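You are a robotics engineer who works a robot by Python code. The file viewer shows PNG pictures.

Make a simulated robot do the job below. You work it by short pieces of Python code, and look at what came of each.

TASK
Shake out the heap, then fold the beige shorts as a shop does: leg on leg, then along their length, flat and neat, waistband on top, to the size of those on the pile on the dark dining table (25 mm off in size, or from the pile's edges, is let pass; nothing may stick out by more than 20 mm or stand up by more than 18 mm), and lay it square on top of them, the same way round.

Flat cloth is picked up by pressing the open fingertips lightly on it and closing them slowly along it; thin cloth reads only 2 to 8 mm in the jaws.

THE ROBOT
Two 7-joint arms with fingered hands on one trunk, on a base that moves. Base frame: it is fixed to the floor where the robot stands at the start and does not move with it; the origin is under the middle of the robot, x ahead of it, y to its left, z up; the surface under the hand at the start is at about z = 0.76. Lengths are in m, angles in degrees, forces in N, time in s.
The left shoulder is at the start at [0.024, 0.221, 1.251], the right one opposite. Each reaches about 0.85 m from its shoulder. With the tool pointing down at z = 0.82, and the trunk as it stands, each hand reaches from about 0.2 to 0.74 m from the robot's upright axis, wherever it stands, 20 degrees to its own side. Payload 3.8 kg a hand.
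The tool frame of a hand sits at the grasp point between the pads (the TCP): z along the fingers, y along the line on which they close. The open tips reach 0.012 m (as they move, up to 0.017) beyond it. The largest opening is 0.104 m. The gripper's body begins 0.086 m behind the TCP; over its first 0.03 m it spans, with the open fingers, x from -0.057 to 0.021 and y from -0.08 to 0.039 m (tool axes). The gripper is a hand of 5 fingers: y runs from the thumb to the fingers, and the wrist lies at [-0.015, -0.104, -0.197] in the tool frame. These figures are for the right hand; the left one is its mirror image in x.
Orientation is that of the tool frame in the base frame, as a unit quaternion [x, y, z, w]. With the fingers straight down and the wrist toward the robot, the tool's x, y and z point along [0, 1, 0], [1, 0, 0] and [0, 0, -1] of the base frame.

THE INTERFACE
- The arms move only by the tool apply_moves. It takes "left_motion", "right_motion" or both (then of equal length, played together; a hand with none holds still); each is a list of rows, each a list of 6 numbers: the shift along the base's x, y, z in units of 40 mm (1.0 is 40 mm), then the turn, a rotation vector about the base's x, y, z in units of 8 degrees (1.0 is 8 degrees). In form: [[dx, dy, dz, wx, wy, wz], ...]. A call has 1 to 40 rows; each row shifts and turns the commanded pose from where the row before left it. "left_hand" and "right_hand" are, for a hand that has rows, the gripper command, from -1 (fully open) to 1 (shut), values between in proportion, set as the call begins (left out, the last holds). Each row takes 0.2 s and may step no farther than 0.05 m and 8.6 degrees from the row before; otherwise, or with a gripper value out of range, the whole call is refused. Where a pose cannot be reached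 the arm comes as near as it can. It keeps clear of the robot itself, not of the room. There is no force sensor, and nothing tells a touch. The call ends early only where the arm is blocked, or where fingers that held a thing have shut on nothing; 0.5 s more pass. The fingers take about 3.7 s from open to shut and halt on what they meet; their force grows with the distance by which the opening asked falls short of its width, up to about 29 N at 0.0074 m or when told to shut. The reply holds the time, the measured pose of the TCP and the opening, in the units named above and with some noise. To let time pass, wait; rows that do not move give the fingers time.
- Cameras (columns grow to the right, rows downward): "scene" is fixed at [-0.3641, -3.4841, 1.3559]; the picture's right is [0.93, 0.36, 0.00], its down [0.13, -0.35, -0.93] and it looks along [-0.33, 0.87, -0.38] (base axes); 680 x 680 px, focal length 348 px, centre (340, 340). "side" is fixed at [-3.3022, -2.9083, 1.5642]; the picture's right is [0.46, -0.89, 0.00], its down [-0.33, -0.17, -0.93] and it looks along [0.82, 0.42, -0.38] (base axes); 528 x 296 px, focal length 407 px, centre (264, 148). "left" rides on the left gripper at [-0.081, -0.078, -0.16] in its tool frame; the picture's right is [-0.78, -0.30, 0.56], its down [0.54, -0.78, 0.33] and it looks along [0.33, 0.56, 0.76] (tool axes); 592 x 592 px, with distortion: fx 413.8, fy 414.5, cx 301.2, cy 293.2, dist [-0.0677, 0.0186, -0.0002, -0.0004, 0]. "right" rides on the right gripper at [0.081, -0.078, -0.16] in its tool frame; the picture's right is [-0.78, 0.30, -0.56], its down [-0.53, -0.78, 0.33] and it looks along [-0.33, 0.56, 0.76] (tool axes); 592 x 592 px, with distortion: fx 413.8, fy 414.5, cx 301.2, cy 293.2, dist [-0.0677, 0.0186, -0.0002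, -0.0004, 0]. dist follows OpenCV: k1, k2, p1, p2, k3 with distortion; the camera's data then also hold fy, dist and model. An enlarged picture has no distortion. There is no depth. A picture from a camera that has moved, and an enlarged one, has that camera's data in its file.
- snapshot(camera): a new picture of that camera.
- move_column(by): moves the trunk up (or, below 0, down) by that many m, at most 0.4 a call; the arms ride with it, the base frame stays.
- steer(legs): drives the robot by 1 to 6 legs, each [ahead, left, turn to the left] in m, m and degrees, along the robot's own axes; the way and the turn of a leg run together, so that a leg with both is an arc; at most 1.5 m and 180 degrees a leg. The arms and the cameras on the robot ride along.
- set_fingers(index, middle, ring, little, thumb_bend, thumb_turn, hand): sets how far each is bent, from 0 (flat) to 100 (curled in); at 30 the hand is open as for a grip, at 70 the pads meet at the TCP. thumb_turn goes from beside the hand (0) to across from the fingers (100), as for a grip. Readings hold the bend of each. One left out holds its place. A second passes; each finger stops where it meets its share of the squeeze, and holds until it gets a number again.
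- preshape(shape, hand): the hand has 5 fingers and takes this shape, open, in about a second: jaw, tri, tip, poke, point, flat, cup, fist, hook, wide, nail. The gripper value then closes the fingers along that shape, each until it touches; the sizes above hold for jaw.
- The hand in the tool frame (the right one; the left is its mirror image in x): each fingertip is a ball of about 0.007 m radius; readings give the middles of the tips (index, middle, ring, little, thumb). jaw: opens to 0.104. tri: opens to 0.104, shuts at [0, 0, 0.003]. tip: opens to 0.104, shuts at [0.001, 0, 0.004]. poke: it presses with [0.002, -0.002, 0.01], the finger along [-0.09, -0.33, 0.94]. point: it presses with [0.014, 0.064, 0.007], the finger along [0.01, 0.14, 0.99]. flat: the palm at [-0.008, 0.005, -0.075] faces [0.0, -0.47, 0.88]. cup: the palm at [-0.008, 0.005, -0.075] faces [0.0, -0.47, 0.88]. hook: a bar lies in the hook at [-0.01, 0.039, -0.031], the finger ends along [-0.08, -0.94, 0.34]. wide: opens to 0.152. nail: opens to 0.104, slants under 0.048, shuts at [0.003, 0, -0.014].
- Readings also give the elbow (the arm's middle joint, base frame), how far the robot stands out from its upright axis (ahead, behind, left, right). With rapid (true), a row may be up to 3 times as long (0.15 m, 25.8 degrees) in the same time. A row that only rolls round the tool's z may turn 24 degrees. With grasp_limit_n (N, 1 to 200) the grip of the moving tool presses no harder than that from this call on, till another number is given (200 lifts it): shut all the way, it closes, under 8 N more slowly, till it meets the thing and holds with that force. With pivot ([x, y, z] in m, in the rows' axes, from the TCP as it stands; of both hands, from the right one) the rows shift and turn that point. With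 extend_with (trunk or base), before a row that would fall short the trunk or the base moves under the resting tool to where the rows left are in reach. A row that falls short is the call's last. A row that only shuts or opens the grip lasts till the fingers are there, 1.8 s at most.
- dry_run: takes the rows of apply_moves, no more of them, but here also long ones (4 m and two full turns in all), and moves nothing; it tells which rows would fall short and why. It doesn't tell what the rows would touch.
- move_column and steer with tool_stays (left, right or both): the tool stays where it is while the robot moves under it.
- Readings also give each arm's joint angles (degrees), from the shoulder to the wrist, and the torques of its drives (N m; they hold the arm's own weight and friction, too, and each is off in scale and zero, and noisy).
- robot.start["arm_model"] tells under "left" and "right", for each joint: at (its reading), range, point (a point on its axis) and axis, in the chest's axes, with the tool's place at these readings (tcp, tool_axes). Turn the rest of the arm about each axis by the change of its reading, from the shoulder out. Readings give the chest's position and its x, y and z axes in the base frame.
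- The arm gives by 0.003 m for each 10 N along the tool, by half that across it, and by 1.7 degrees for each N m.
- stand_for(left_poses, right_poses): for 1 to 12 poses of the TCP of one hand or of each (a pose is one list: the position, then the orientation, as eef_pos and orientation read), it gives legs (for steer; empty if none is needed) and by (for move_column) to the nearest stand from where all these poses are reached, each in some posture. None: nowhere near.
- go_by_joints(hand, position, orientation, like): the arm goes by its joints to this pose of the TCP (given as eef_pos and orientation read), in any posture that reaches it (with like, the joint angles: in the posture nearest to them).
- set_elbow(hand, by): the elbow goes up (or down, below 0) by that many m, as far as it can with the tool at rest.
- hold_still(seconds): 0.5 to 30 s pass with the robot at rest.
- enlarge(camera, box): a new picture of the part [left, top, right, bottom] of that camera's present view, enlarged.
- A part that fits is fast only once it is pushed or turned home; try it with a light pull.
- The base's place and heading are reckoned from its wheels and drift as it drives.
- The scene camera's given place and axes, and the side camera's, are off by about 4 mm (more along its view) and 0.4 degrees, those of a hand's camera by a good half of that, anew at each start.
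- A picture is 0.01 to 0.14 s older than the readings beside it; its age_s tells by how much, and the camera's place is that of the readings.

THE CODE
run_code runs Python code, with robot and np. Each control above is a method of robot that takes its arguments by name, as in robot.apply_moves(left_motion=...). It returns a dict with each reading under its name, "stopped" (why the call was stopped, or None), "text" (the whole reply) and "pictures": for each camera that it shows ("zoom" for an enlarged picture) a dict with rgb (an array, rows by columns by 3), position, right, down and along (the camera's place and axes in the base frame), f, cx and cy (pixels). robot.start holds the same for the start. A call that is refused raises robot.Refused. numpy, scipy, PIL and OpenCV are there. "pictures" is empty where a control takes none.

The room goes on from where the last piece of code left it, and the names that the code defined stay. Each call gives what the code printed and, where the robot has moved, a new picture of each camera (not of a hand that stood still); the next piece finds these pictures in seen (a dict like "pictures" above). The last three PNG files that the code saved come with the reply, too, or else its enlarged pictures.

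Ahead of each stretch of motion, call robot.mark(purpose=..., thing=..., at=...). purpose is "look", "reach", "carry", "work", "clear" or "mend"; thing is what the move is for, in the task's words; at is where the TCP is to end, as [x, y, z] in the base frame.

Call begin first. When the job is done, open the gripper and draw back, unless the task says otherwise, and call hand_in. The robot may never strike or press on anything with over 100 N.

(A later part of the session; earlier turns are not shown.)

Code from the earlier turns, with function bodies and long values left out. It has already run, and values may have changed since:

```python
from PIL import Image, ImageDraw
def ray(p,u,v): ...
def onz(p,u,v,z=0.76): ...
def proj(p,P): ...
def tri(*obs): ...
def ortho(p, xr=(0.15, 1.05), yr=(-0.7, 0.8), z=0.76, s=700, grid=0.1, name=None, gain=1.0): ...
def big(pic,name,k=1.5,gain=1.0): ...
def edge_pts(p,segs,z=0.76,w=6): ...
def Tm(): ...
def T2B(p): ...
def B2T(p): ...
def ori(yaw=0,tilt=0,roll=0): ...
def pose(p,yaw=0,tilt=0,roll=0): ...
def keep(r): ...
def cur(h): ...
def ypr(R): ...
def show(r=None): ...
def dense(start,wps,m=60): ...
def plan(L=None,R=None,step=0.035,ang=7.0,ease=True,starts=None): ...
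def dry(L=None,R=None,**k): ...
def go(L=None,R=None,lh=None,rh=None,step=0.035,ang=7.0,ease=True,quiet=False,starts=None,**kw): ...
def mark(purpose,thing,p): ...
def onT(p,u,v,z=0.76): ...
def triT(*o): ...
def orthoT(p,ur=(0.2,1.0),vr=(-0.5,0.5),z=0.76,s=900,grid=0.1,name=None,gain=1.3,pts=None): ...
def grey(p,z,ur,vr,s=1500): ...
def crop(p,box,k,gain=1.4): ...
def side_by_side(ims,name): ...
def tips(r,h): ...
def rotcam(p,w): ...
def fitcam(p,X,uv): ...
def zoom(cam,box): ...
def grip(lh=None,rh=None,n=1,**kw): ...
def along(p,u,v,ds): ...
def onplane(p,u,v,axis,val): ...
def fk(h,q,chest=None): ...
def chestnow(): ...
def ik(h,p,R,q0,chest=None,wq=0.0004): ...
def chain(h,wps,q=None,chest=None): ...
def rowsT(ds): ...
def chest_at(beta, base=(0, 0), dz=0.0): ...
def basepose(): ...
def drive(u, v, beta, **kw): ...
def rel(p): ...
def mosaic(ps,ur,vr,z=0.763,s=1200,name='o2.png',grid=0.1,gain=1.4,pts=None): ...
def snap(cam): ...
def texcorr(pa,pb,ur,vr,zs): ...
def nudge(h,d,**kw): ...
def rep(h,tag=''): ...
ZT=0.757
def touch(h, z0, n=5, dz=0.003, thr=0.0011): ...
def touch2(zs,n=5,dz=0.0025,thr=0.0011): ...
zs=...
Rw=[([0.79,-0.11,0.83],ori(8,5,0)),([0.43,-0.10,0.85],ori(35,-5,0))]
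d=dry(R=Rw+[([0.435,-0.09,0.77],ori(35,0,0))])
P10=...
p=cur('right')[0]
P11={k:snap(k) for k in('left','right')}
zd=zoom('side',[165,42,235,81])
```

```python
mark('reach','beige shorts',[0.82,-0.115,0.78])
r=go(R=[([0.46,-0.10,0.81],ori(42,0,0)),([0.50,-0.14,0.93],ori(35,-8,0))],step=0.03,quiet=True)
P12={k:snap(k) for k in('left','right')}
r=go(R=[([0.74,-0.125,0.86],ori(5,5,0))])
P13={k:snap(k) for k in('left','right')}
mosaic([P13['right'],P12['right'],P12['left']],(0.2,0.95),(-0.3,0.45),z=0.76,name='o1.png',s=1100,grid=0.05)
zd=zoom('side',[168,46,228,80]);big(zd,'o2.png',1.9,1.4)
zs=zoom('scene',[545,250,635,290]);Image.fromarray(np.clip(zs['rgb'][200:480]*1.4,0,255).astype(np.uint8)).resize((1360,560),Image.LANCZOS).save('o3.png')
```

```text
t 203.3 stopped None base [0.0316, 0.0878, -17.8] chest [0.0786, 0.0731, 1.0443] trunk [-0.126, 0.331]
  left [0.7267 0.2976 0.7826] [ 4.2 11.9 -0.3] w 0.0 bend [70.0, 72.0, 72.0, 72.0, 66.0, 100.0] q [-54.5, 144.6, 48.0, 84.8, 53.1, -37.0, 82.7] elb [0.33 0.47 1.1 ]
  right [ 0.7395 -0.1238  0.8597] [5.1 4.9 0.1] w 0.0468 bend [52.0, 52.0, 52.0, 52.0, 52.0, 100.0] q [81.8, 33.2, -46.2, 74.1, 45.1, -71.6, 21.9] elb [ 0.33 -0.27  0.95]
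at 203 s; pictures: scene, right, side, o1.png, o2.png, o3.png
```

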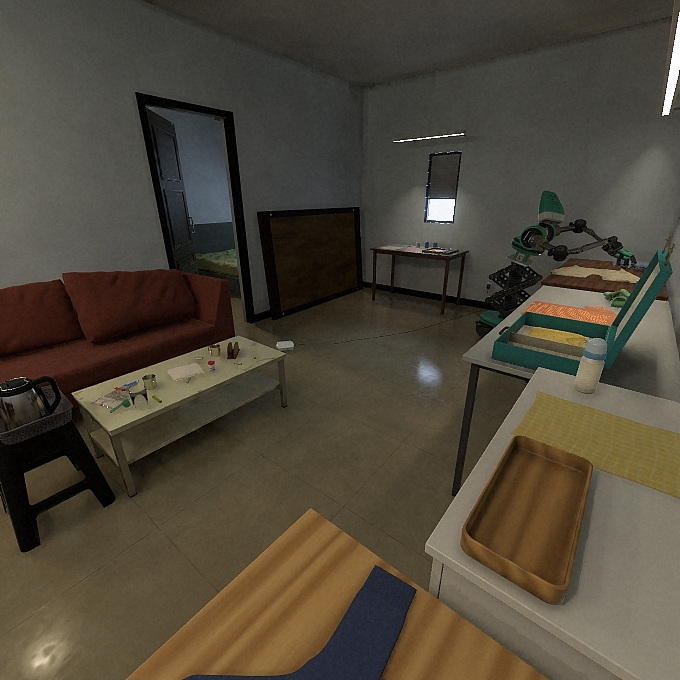

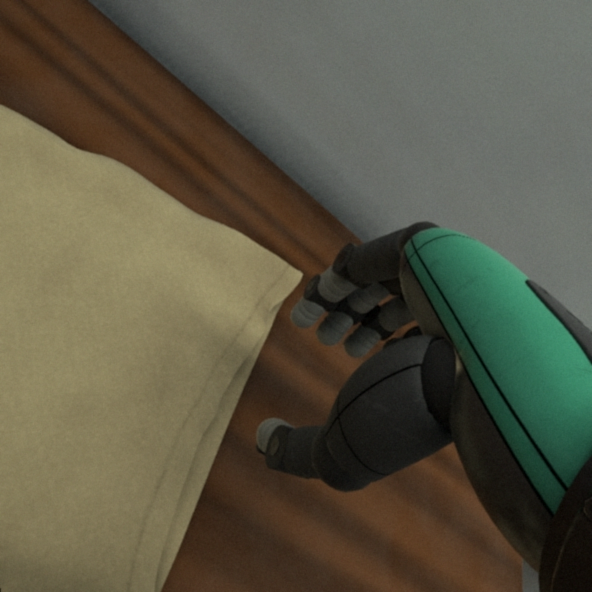

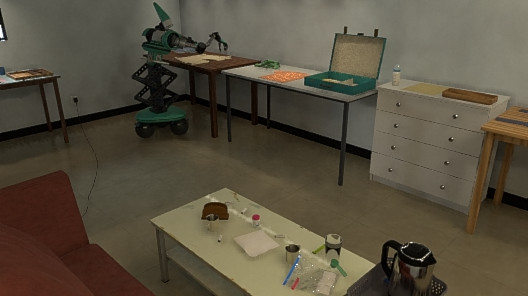

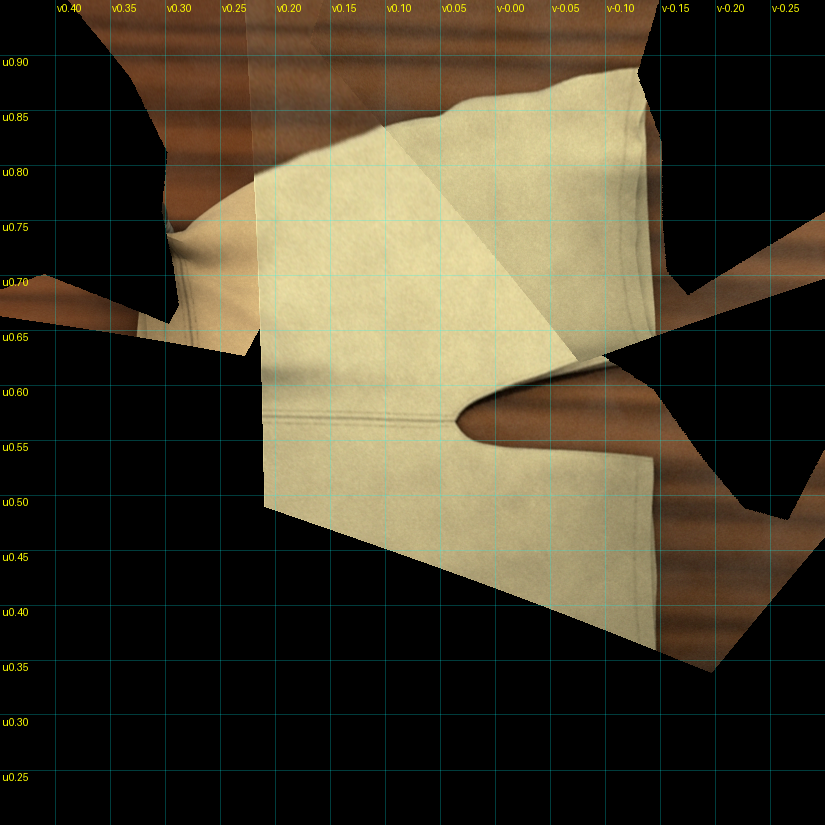

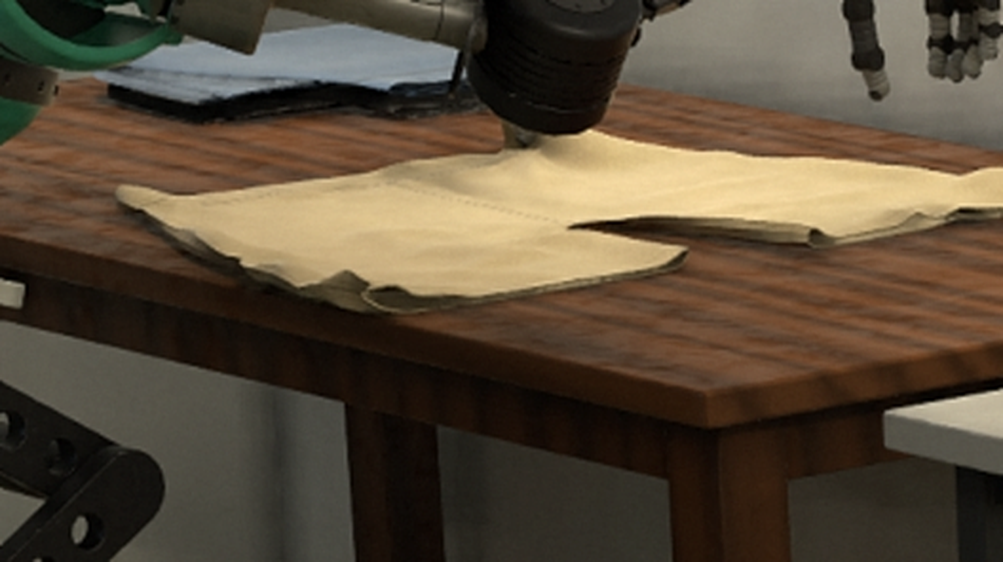

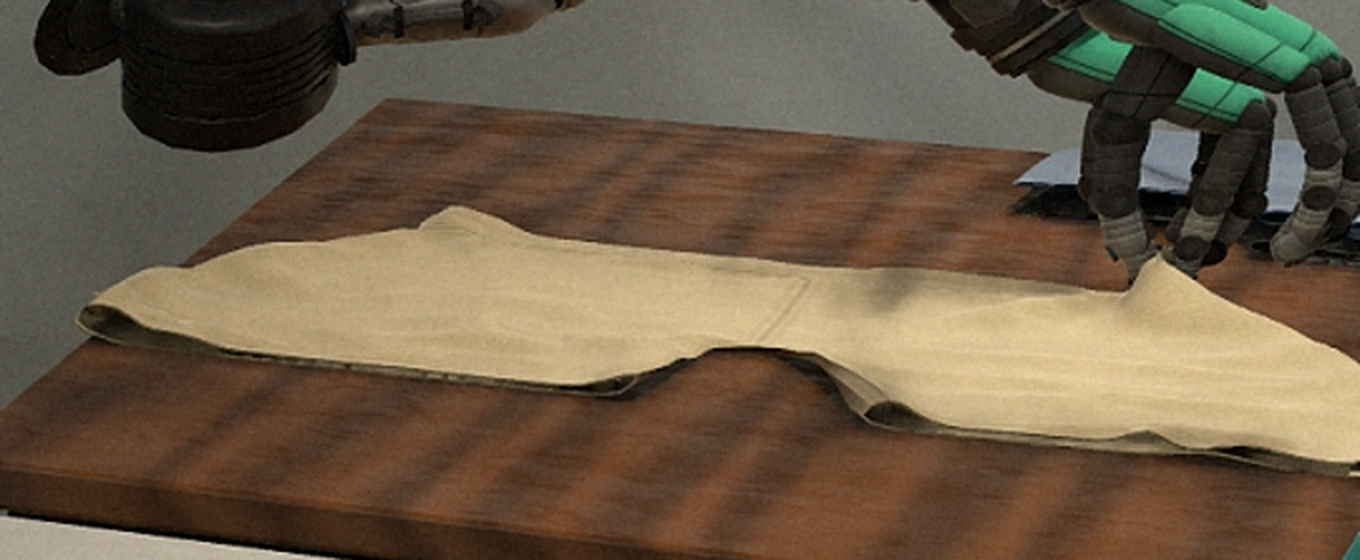

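```python
print('near outer',triT((zd,368/1.9,298/1.9),(zs,80/2,200+322/2)),'near inner',triT((zd,686/1.9,255/1.9),(zs,632/2,200+383/2)),'waist',triT((zd,118/1.9,190/1.9),(zs,455/2,200+208/2)))
print('hand cam inner',[onT(P12['right'],*proj(P12['right'],T2B([0.534,-0.144,0.76])),z).round(3) for z in(0.76,0.768)])
print([onT(P13['right'],302,273,z).round(3) for z in(0.76,0.775,0.785)],[onT(P10['right'],535,238,z).round(3) for z in(0.775,0.785)],triT((P13['right'],302,273),(P10['right'],535,238)))
r=drive(0.052,0.093,0,tool_stays='left');show()
Rw=[([0.835,-0.108,0.82],ori(5,3,0)),([0.848,-0.108,0.776],ori(5,3,0))]
d=dry(R=Rw)
if 'every row' in d['text']:
    r=go(R=Rw,step=0.03)
    zr=zoom('right',[150,240,410,500]);big(zr,'o1.png',1,1.6)
```

```text
near outer (array([ 0.2699, -0.1343,  0.7706]), [0.0019, 0.0019]) near inner (array([ 0.5216, -0.1417,  0.7691]), [0.0001, 0.0001]) waist (array([0.3848, 0.3268, 0.7752]), [0.0006, 0.0006])
hand cam inner [array([ 0.534, -0.144,  0.76 ]), array([ 0.531, -0.143,  0.768])]
[array([ 0.89 , -0.141,  0.76 ]), array([ 0.875, -0.136,  0.775]), array([ 0.865, -0.132,  0.785])] [array([ 0.881, -0.135,  0.775]), array([ 0.858, -0.132,  0.785])] (array([ 0.8699, -0.1339,  0.7799]), [0.0004, 0.0004])
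base [0.049 0.094 0.   ] None
t 205.2 stopped None base [0.0753, 0.0748, -17.9] chest [0.1248, 0.0582, 1.0442] trunk [-0.126, 0.33]
  left [0.7259 0.2975 0.7819] [ 4.  11.9 -0.3] w 0.0 bend [70.0, 72.0, 72.0, 72.0, 66.0, 100.0] q [-50.9, 137.4, 46.9, 98.8, 45.1, -42.4, 89.4] elb [0.36 0.5  1.1 ]
  right [ 0.788  -0.1261  0.8589] [4.9 5.  0.1] w 0.0468 bend [52.0, 52.0, 52.0, 52.0, 52.0, 100.0] q [81.7, 33.3, -46.2, 74.1, 45.1, -71.4, 21.9] elb [ 0.38 -0.27  0.95]
dry 5 every row is in reach
right fingertips at the last pose, as now bent (base frame): [[0.805, -0.364, 0.774], [0.8, -0.381, 0.774], [0.797, -0.396, 0.778], [0.795, -0.411, 0.79], [0.743, -0.356, 0.772]]
t 207.5 stopped None base [0.0752, 0.0748, -17.9] chest [0.1243, 0.0584, 1.0443] trunk [-0.126, 0.33]
  left [0.7256 0.2974 0.7823] [ 4.  11.9 -0.3] w 0.0 bend [70.0, 72.0, 72.0, 72.0, 66.0, 100.0] q [-50.9, 137.4, 46.9, 98.8, 45.2, -42.4, 89.4] elb [0.36 0.5  1.1 ]
  right [ 0.8469 -0.1086  0.7775] [ 5.1  3.  -0.1] w 0.0468 bend [52.0, 52.0, 52.0, 52.0, 52.0, 100.0] q [85.6, 17.4, -48.4, 42.2, 43.3, -57.2, 11.5] elb [ 0.41 -0.2   0.95]
at 208 s; pictures: scene, right, side, o1.png
```

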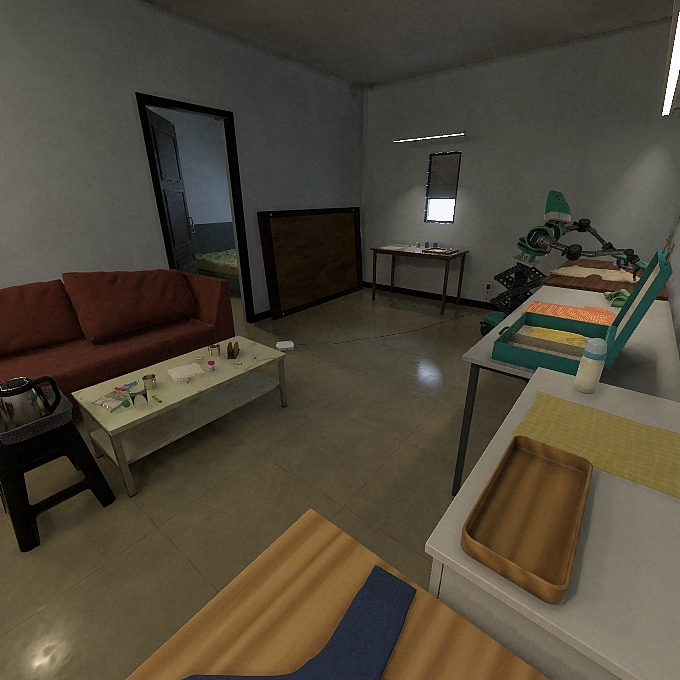

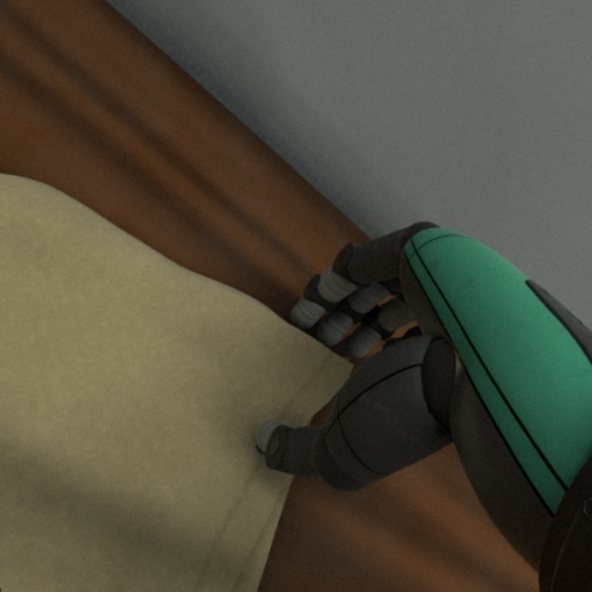

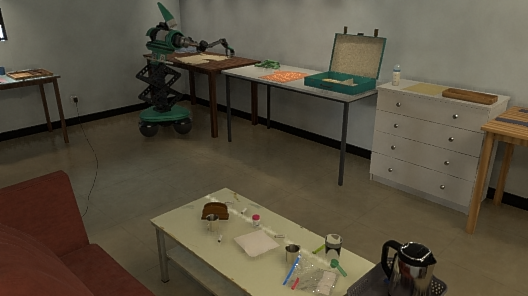

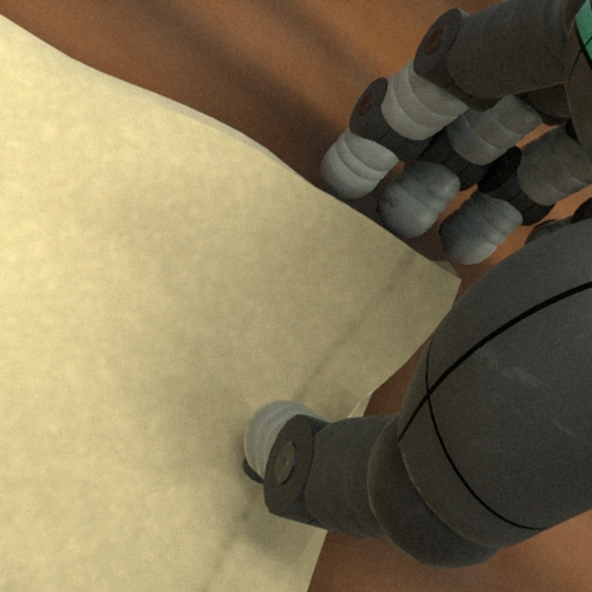

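```python
r=go(R=[([0.854,-0.103,0.772],ori(5,1,0))],step=0.03,quiet=True)
zR=touch('right',cur('right')[0][2],thr=0.001)
r=grip(rh=1,n=4);rep('right');print(r['right_bend'])
zr=zoom('right',[150,240,410,500]);big(zr,'o1.png',1,1.6)
```

```text
0.771 [ 0.8548 -0.1025  0.771 ] [ 5.1  1.1 -0.1] tipz [0.768  0.7683 0.7714 0.7841 0.7681] tq [20.91, 0.22, 3.05, 4.43, -0.17, 0.91, -0.11] w 0.0468
0.768 [ 0.855  -0.1016  0.7684] [ 5.1  1.1 -0.1] tipz [0.7654 0.7657 0.7688 0.7815 0.7655] tq [20.24, 1.07, 3.0, 4.95, -0.28, 0.83, 0.0] w 0.0468
0.765 [ 0.8544 -0.1022  0.7673] [ 5.1  1.2 -0.1] tipz [0.7644 0.7647 0.7678 0.7805 0.7643] tq [18.68, 0.13, 3.18, 3.74, -0.23, 0.68, -0.15] w 0.0468
 [ 0.8542 -0.102   0.7674] [5.1 1.2 0.1] tipz [0.7628 0.7638 0.7674 0.7806 0.7643] tq [17.78, 0.76, 2.63, 3.72, -0.08, 0.4, -0.1] w 0.0
[70.0, 71.0, 72.0, 72.0, 71.0, 100.0]
at 213 s; pictures: scene, right, side, o1.png
```

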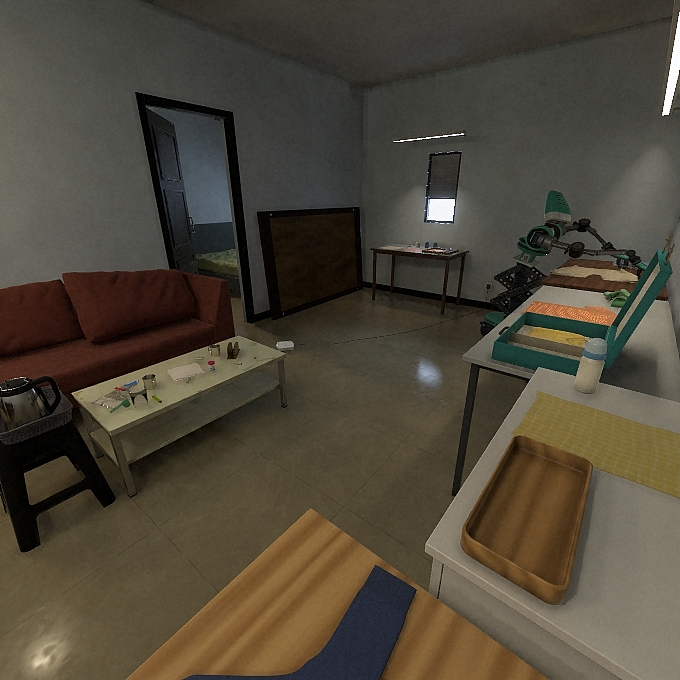

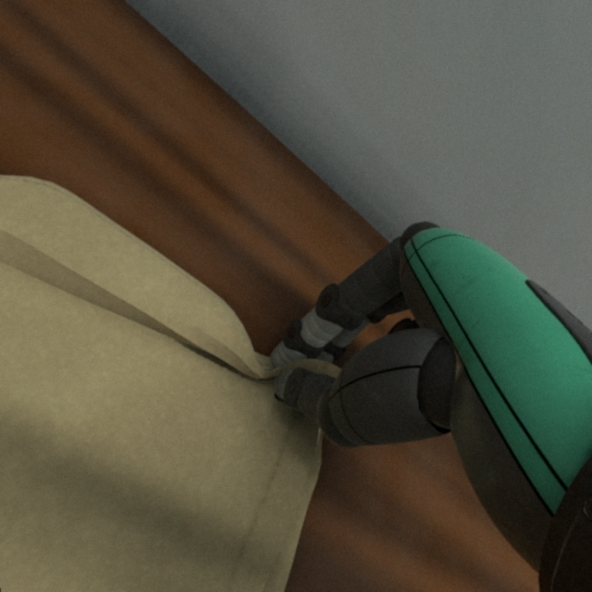

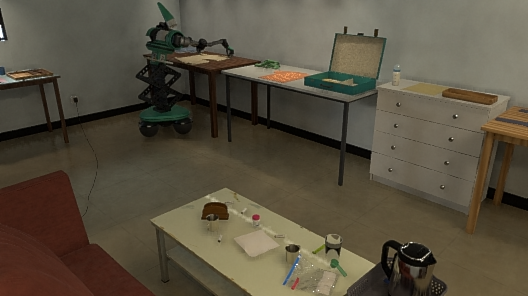

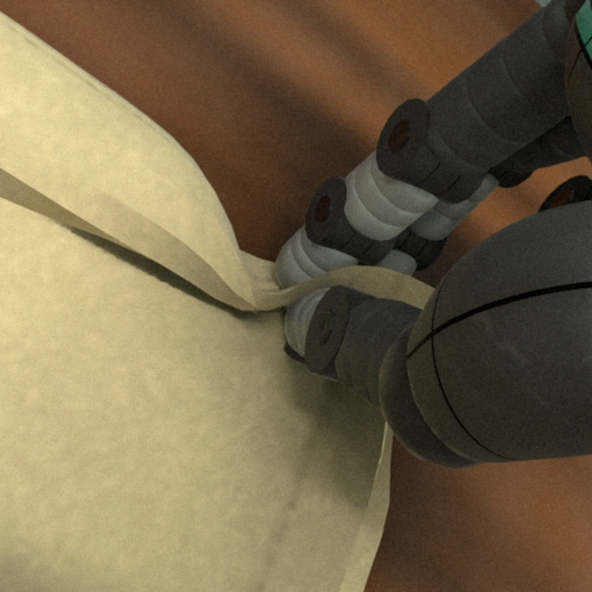

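```python
Lw=[([0.712,0.298,0.81],ori(3,14,0)),([0.675,0.298,0.865],ori(0,18,0)),([0.625,0.298,0.902],ori(-3,22,0)),([0.572,0.298,0.918],ori(-5,26,0))]
Rw=[([0.822,-0.103,0.825],ori(5,10,0)),([0.748,-0.102,0.93],ori(5,20,0)),([0.655,-0.102,0.995],ori(7,27,0)),([0.562,-0.102,1.02],ori(10,32,0))]
d=dry(L=Lw,R=Rw)
if 'every row' in d['text']:
    mark('work','beige shorts',Rw[-1][0])
    r=go(L=Lw,R=Rw,step=0.025)
    zd=zoom('side',[160,30,240,75]);big(zd,'o2.png',1.7,1.4)
    zs=zoom('scene',[545,220,635,295]);big(zs,'o1.png',1.2,1.4)
```

```text
dry 13 every row is in reach
left fingertips at the last pose, as now bent (base frame): [[0.636, 0.101, 0.915], [0.643, 0.118, 0.914], [0.647, 0.133, 0.917], [0.65, 0.149, 0.93], [0.628, 0.112, 0.91]]
right fingertips at the last pose, as now bent (base frame): [[0.51, -0.263, 1.016], [0.508, -0.278, 1.016], [0.499, -0.297, 1.018], [0.492, -0.311, 1.03], [0.499, -0.268, 1.011]]
t 217.0 stopped None base [0.0752, 0.0748, -17.9] chest [0.1246, 0.0583, 1.0441] trunk [-0.126, 0.33]
  left [0.5721 0.2973 0.9176] [-4.9 25.8 -0.2] w 0.0 bend [70.0, 72.0, 72.0, 72.0, 67.0, 100.0] q [-23.1, 101.0, 42.2, 143.0, 36.0, -56.6, 78.0] elb [0.21 0.6  1.08]
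  right [ 0.5618 -0.1023  1.0172] [ 9.8 31.7  0. ] w 0.0 bend [70.0, 71.0, 72.0, 72.0, 71.0, 100.0] q [62.2, 73.5, -21.4, 142.6, 49.8, -70.4, 52.2] elb [ 0.22 -0.41  0.99]
at 218 s; pictures: scene, right, left, side, o2.png, o1.png
```

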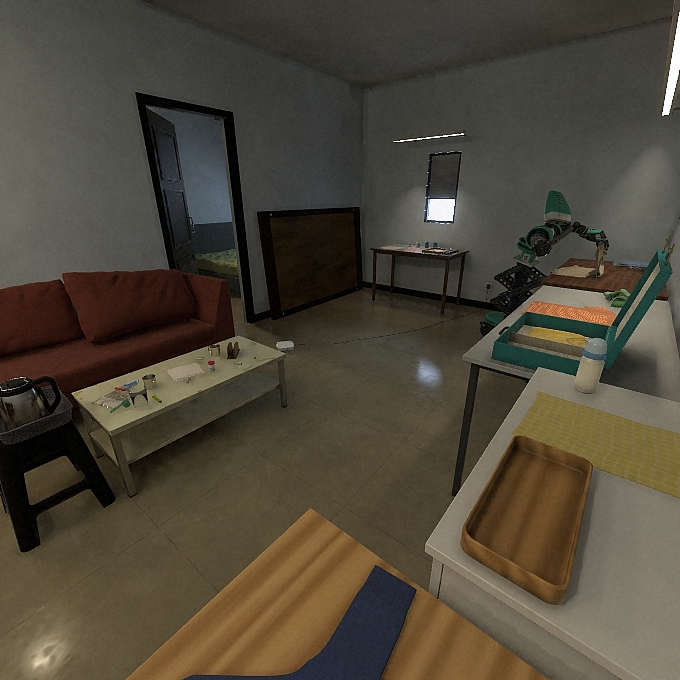

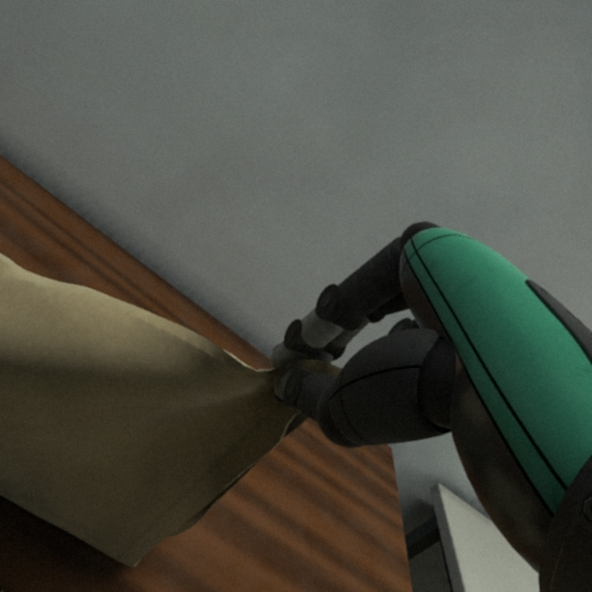

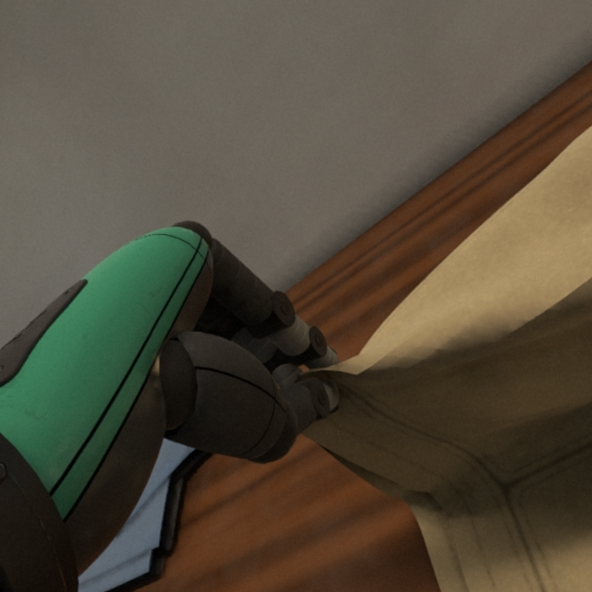

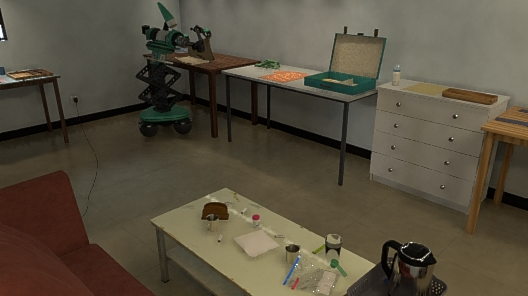

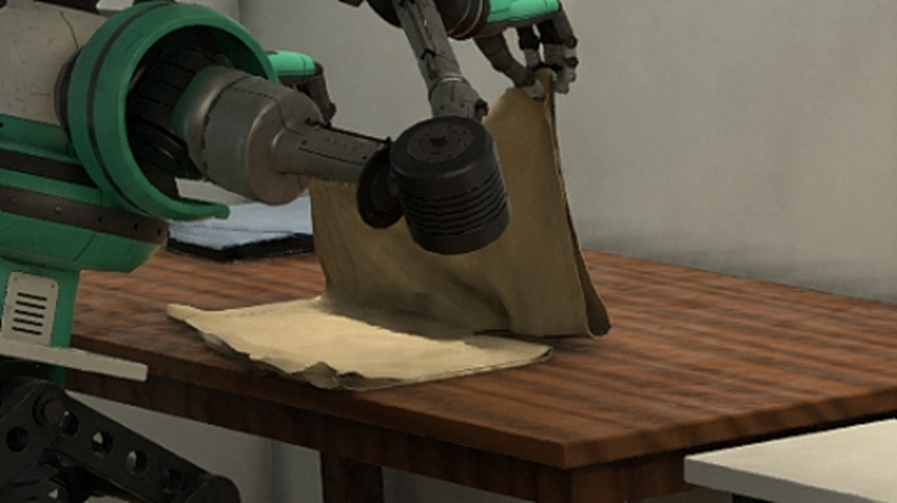

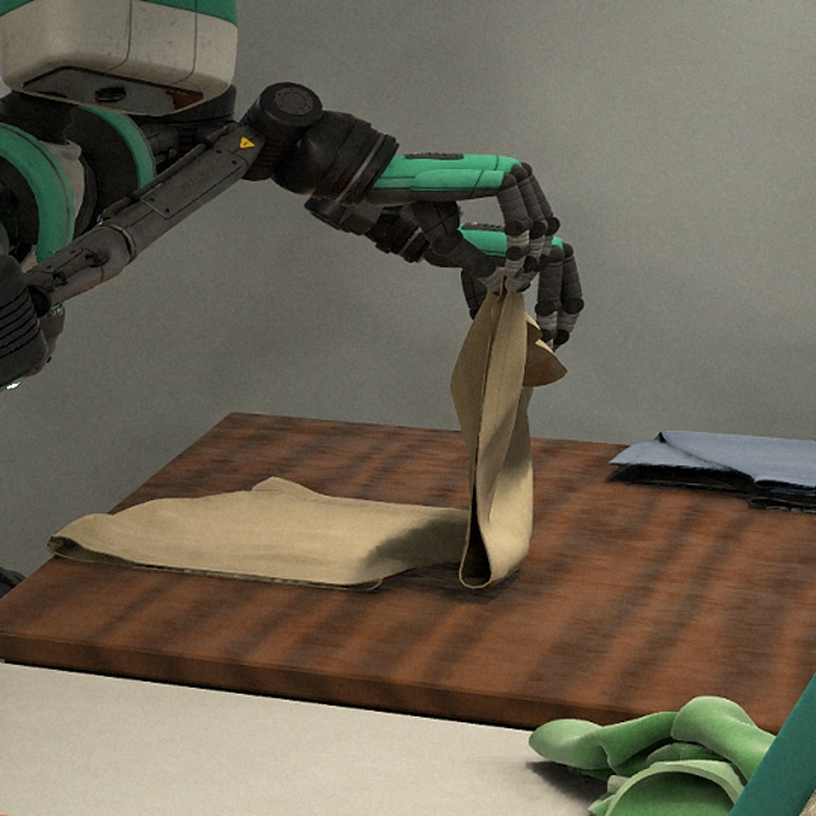

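```python
r=drive(-0.21,0.094,0,tool_stays='both');show()
Lw=[([0.515,0.298,0.90],ori(-7,30,0)),([0.462,0.299,0.865],ori(-9,35,0)),([0.425,0.30,0.82],ori(-10,40,0))]
Rw=[([0.47,-0.104,0.992],ori(12,35,0)),([0.385,-0.106,0.93],ori(12,38,0)),([0.33,-0.108,0.85],ori(12,42,0))]
Lf=[([0.408,0.30,0.79],ori(-10,43,0))];Rf=[([0.306,-0.109,0.79],ori(12,43,0))]
chain('left',Lw+Lf);chain('right',Rw+Rf)
d=dry(L=Lw+Lf,R=Rw+Rf)
```

```text
base [-0.205  0.1   -0.3  ] None
t 224.1 stopped None base [-0.1646, 0.1586, -18.2] chest [-0.1172, 0.1393, 1.0431] trunk [-0.125, 0.331]
  left [0.5757 0.2975 0.917 ] [-5.  26.1 -0.2] w 0.0 bend [70.0, 72.0, 72.0, 72.0, 67.0, 100.0] q [-44.3, 143.8, 47.3, 80.5, 53.5, -25.6, 75.2] elb [0.11 0.47 1.14]
  right [ 0.5651 -0.102   1.0175] [ 9.6 31.8  0.2] w 0.0 bend [70.0, 71.0, 72.0, 72.0, 71.0, 100.0] q [85.9, 35.0, -40.7, 82.5, 39.8, -57.8, 22.6] elb [ 0.12 -0.28  0.97]
l [0.52 0.3  0.9 ] q [-46. 130.  53. 100.  30. -33.  87.] err 0.000 0.0 elb [0.08 0.53 1.11] wr [0.33 0.34 1.02]
l [0.46 0.3  0.86] q [-54. 118.  56. 114.   8. -38.  98.] err 0.000 0.0 elb [0.04 0.56 1.07] wr [0.27 0.34 0.97]
l [0.42 0.3  0.82] q [-64. 113.  56. 120. -16. -43. 111.] err 0.000 0.0 elb [0.02 0.58 1.04] wr [0.22 0.35 0.9 ]
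l [0.41 0.3  0.79] q [-64. 115.  48. 120. -29. -49. 122.] err 0.000 0.0 elb [0.03 0.57 1.04] wr [0.2  0.35 0.86]
r [ 0.47 -0.1   0.99] q [ 70.  51. -35. 111.  38. -58.  33.] err 0.000 0.0 elb [ 0.05 -0.34  0.93] wr [ 0.28 -0.16  1.09]
r [ 0.38 -0.11  0.93] q [ 45.  67. -26. 132.  25. -49.  52.] err 0.000 0.0 elb [-0.03 -0.39  0.93] wr [ 0.19 -0.16  1.02]
r [ 0.33 -0.11  0.85] q [  4.  59.  -5. 140.   0. -39.  56.] err 0.000 0.0 elb [-0.12 -0.37  0.88] wr [ 0.13 -0.17  0.93]
r [ 0.31 -0.11  0.79] q [ -9.  49.  -4. 138. -13. -29.  55.] err 0.000 0.0 elb [-0.17 -0.34  0.85] wr [ 0.1  -0.17  0.86]
dry 12 every row is in reach
left fingertips at the last pose, as now bent (base frame): [[0.48, 0.152, 0.79], [0.488, 0.17, 0.788], [0.493, 0.184, 0.791], [0.494, 0.202, 0.802], [0.475, 0.163, 0.782]]
right fingertips at the last pose, as now bent (base frame): [[0.263, -0.191, 0.79], [0.262, -0.205, 0.79], [0.254, -0.225, 0.79], [0.245, -0.239, 0.801], [0.254, -0.197, 0.783]]
at 225 s; pictures: scene, left, side
```

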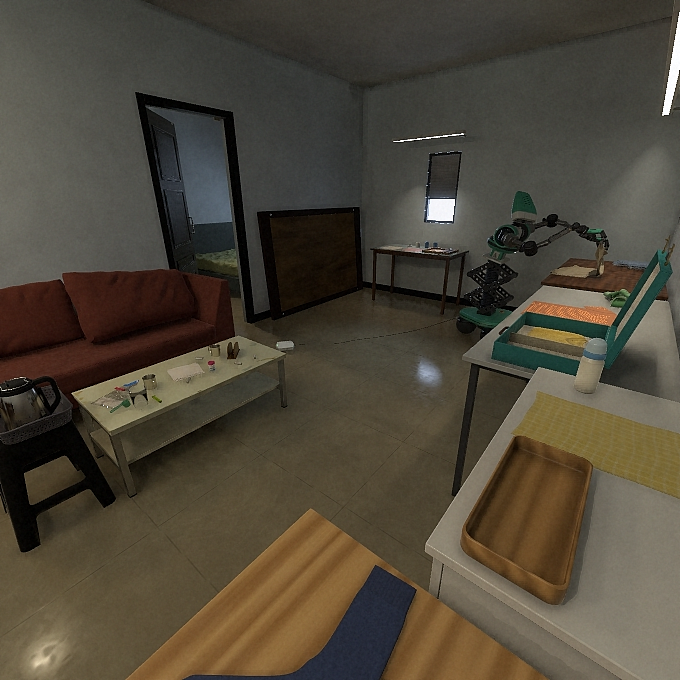

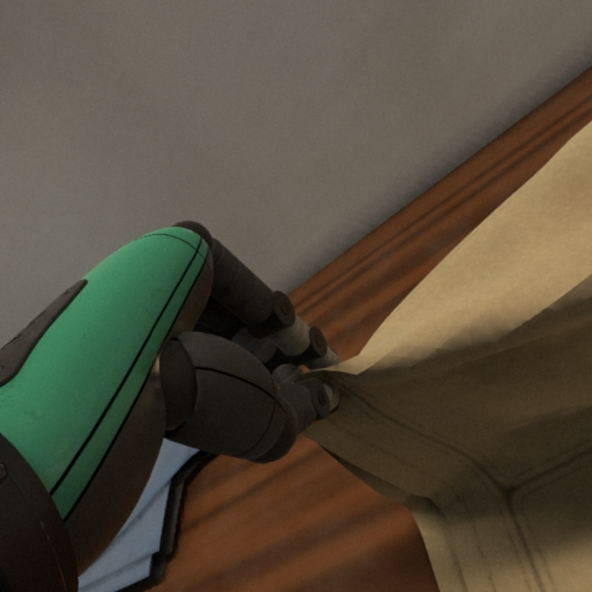

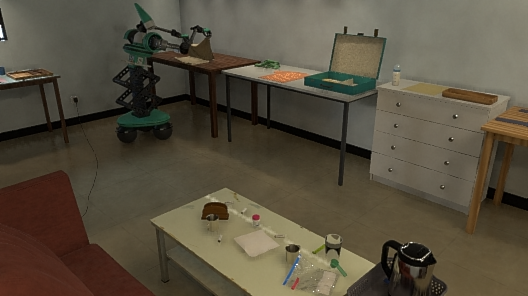

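```python
mark('work','beige shorts',Rf[-1][0])
Lw[-1]=([0.428,0.30,0.815],ori(-10,40,0));Rw[-1]=([0.325,-0.108,0.83],ori(12,42,0))
r=go(L=Lw,R=Rw,step=0.022)
P14={k:snap(k) for k in('left','right')}
zd=zoom('side',[168,42,228,76]);big(zd,'o2.png',1.8,1.4)
zs=zoom('scene',[540,240,610,295]);big(zs,'o1.png',1.2,1.4)
```

```text
t 228.2 stopped None base [-0.1646, 0.1586, -18.2] chest [-0.1177, 0.1393, 1.043] trunk [-0.125, 0.331]
  left [0.4275 0.2996 0.8156] [-10.2  39.9   0.1] w 0.0 bend [70.0, 72.0, 72.0, 72.0, 67.0, 100.0] q [-53.3, 117.8, 43.0, 118.8, -17.9, -44.5, 119.3] elb [0.04 0.57 1.07]
  right [ 0.3239 -0.1079  0.8308] [12.2 42.  -0.2] w 0.0 bend [70.0, 71.0, 72.0, 72.0, 71.0, 100.0] q [7.9, 73.2, -15.8, 139.2, -14.9, -39.1, 80.2] elb [-0.11 -0.4   0.94]
at 229 s; pictures: scene, right, left, side, o2.png, o1.png
```

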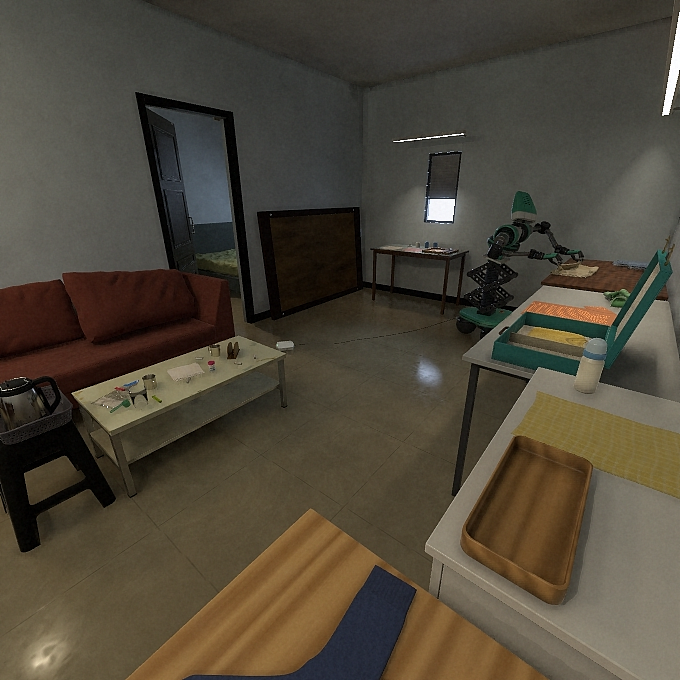

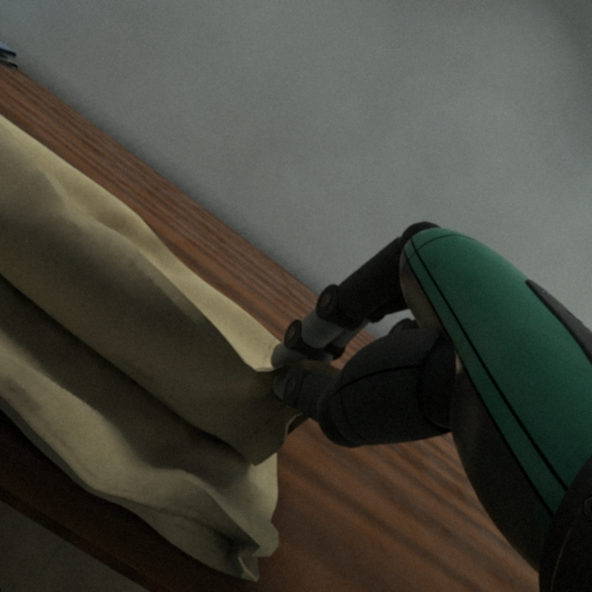

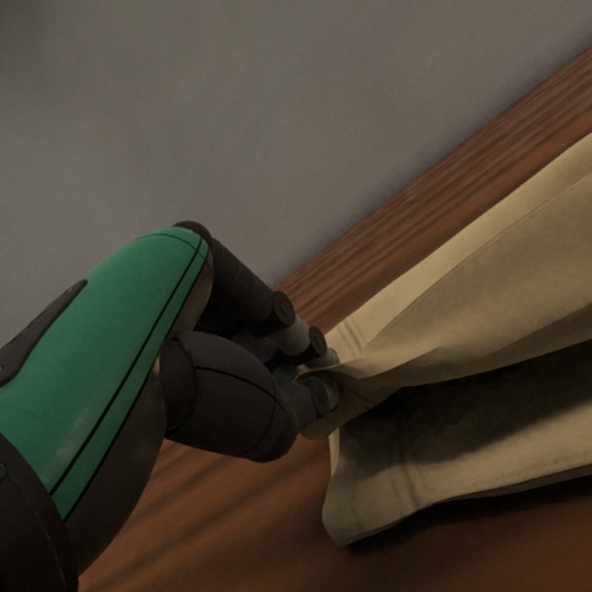

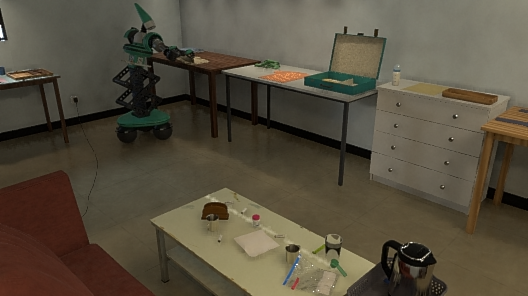

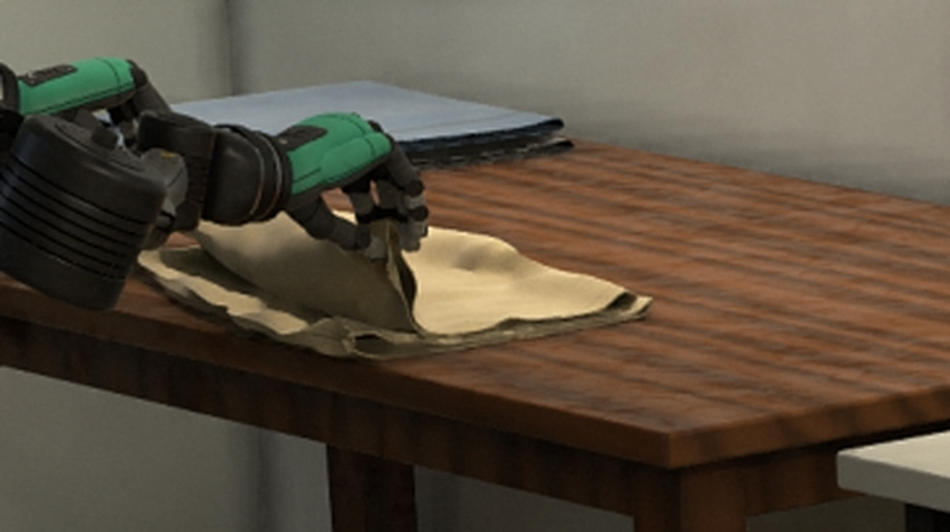

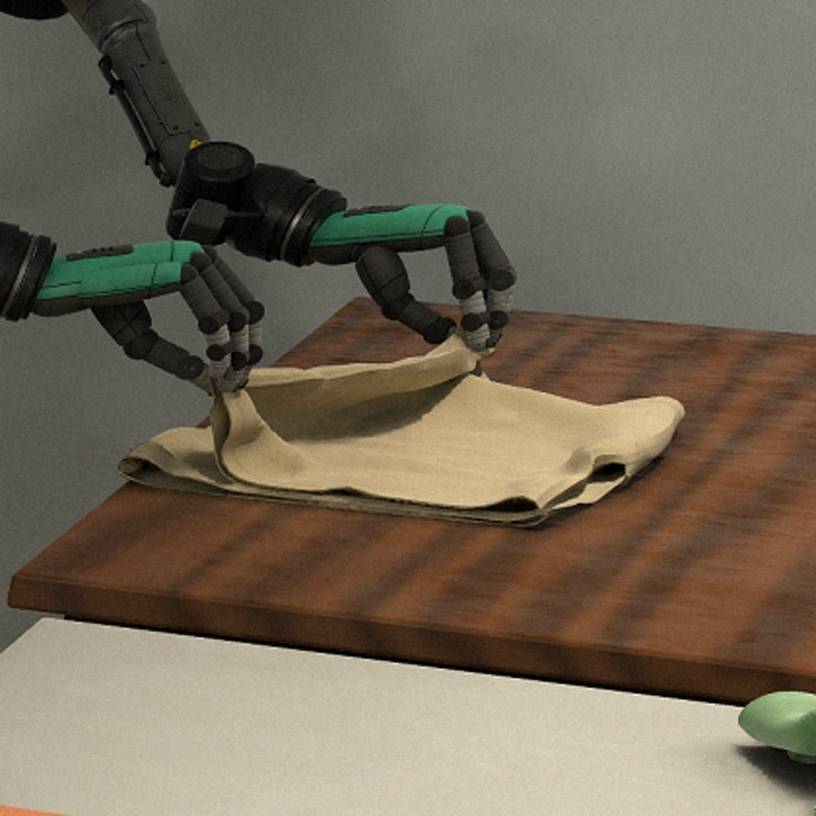

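```python
print('L lower corner',[onT(P14['left'],338,545,z).round(3) for z in(0.762,0.772)],'band seam',onT(P14['left'],415,510,0.768).round(3),'top edge',onT(P14['left'],330,470,0.765).round(3))
print('R lower corner',[onT(P14['right'],257,580,z).round(3) for z in(0.762,0.772)],[onT(P14['right'],277,548,z).round(3) for z in(0.765,0.775)],onT(P14['right'],277,470,0.762).round(3),'top hem base',onT(P14['right'],255,464,0.768).round(3),'table edge',onT(P14['right'],60,520,ZT).round(3))
zl=zoom('left',[250,320,520,590]);zr=zoom('right',[100,320,370,590])
side_by_side([crop(zl,(0,0,592,592),1,2.2),crop(zr,(0,0,592,592),1,2.2)],'o1.png')
```

```text
L lower corner [array([0.384, 0.326, 0.762]), array([0.374, 0.32 , 0.772])] band seam [0.374 0.288 0.768] top edge [0.426 0.325 0.765]
R lower corner [array([ 0.28 , -0.142,  0.762]), array([ 0.27 , -0.136,  0.772])] [array([ 0.298, -0.148,  0.765]), array([ 0.287, -0.142,  0.775])] [ 0.355 -0.146  0.762] top hem base [ 0.339 -0.128  0.768] table edge [ 0.262 -0.062  0.757]
at 229 s; pictures: o1.png
```

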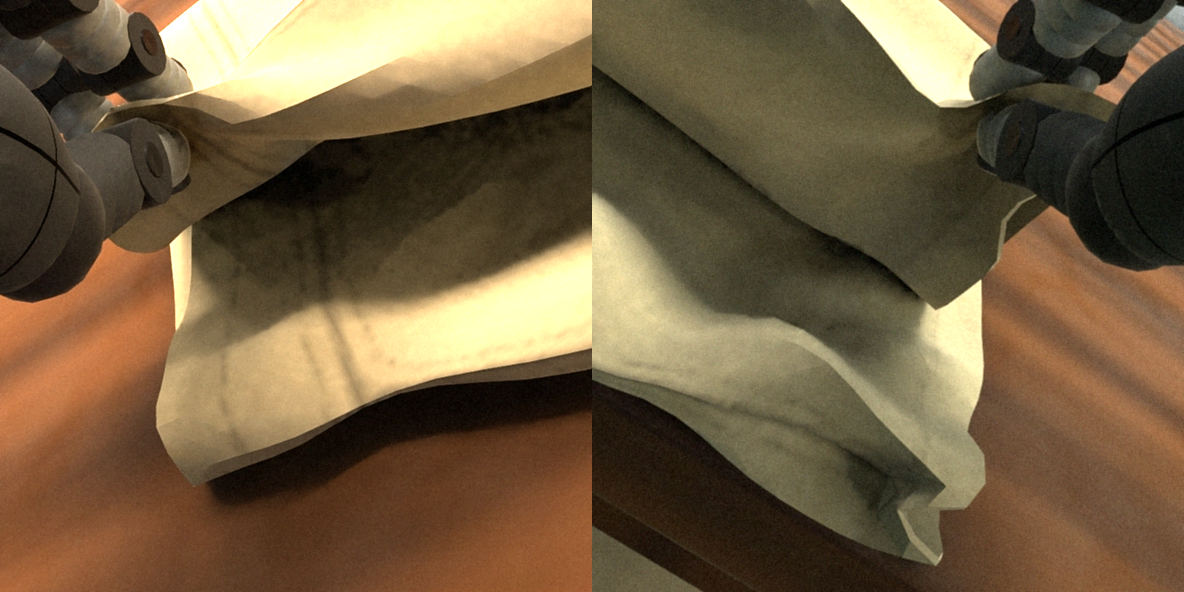

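```python
Lf=[([0.408,0.299,0.80],ori(-10,43,0)),([0.396,0.298,0.787],ori(-10,45,0))]
Rf=[([0.303,-0.112,0.81],ori(16,43,0)),([0.29,-0.114,0.79],ori(18,45,0))]
L2=[([0.35,0.31,0.805],ori(-12,40,0))];R2=[([0.252,-0.135,0.81],ori(25,35,0))]
d=dry(L=Lf+L2,R=Rf+R2)
if 'every row' in d['text']:
    r=go(L=Lf,R=Rf,step=0.012)
    zs=zoom('scene',[540,240,610,295]);big(zs,'o1.png',1.2,1.4)
```

```text
dry 5 every row is in reach
left fingertips at the last pose, as now bent (base frame): [[0.428, 0.18, 0.804], [0.436, 0.197, 0.802], [0.442, 0.211, 0.805], [0.444, 0.229, 0.816], [0.422, 0.192, 0.796]]
right fingertips at the last pose, as now bent (base frame): [[0.203, -0.198, 0.809], [0.204, -0.213, 0.809], [0.201, -0.234, 0.81], [0.197, -0.249, 0.821], [0.194, -0.206, 0.803]]
t 231.3 stopped None base [-0.1645, 0.1586, -18.2] chest [-0.1177, 0.1394, 1.0426] trunk [-0.125, 0.331]
  left [0.3957 0.2991 0.7876] [-10.   45.    0.1] w 0.0 bend [70.0, 72.0, 72.0, 72.0, 67.0, 100.0] q [-52.2, 121.2, 31.2, 122.2, -32.4, -56.8, 132.6] elb [0.05 0.56 1.07]
  right [ 0.2902 -0.1148  0.7894] [17.8 45.1  0.2] w 0.0 bend [70.0, 71.0, 72.0, 72.0, 71.0, 100.0] q [-19.4, 67.7, 1.6, 137.2, -40.1, -24.2, 94.8] elb [-0.16 -0.4   0.92]
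at 231 s; pictures: scene, right, left, side, o1.png
```

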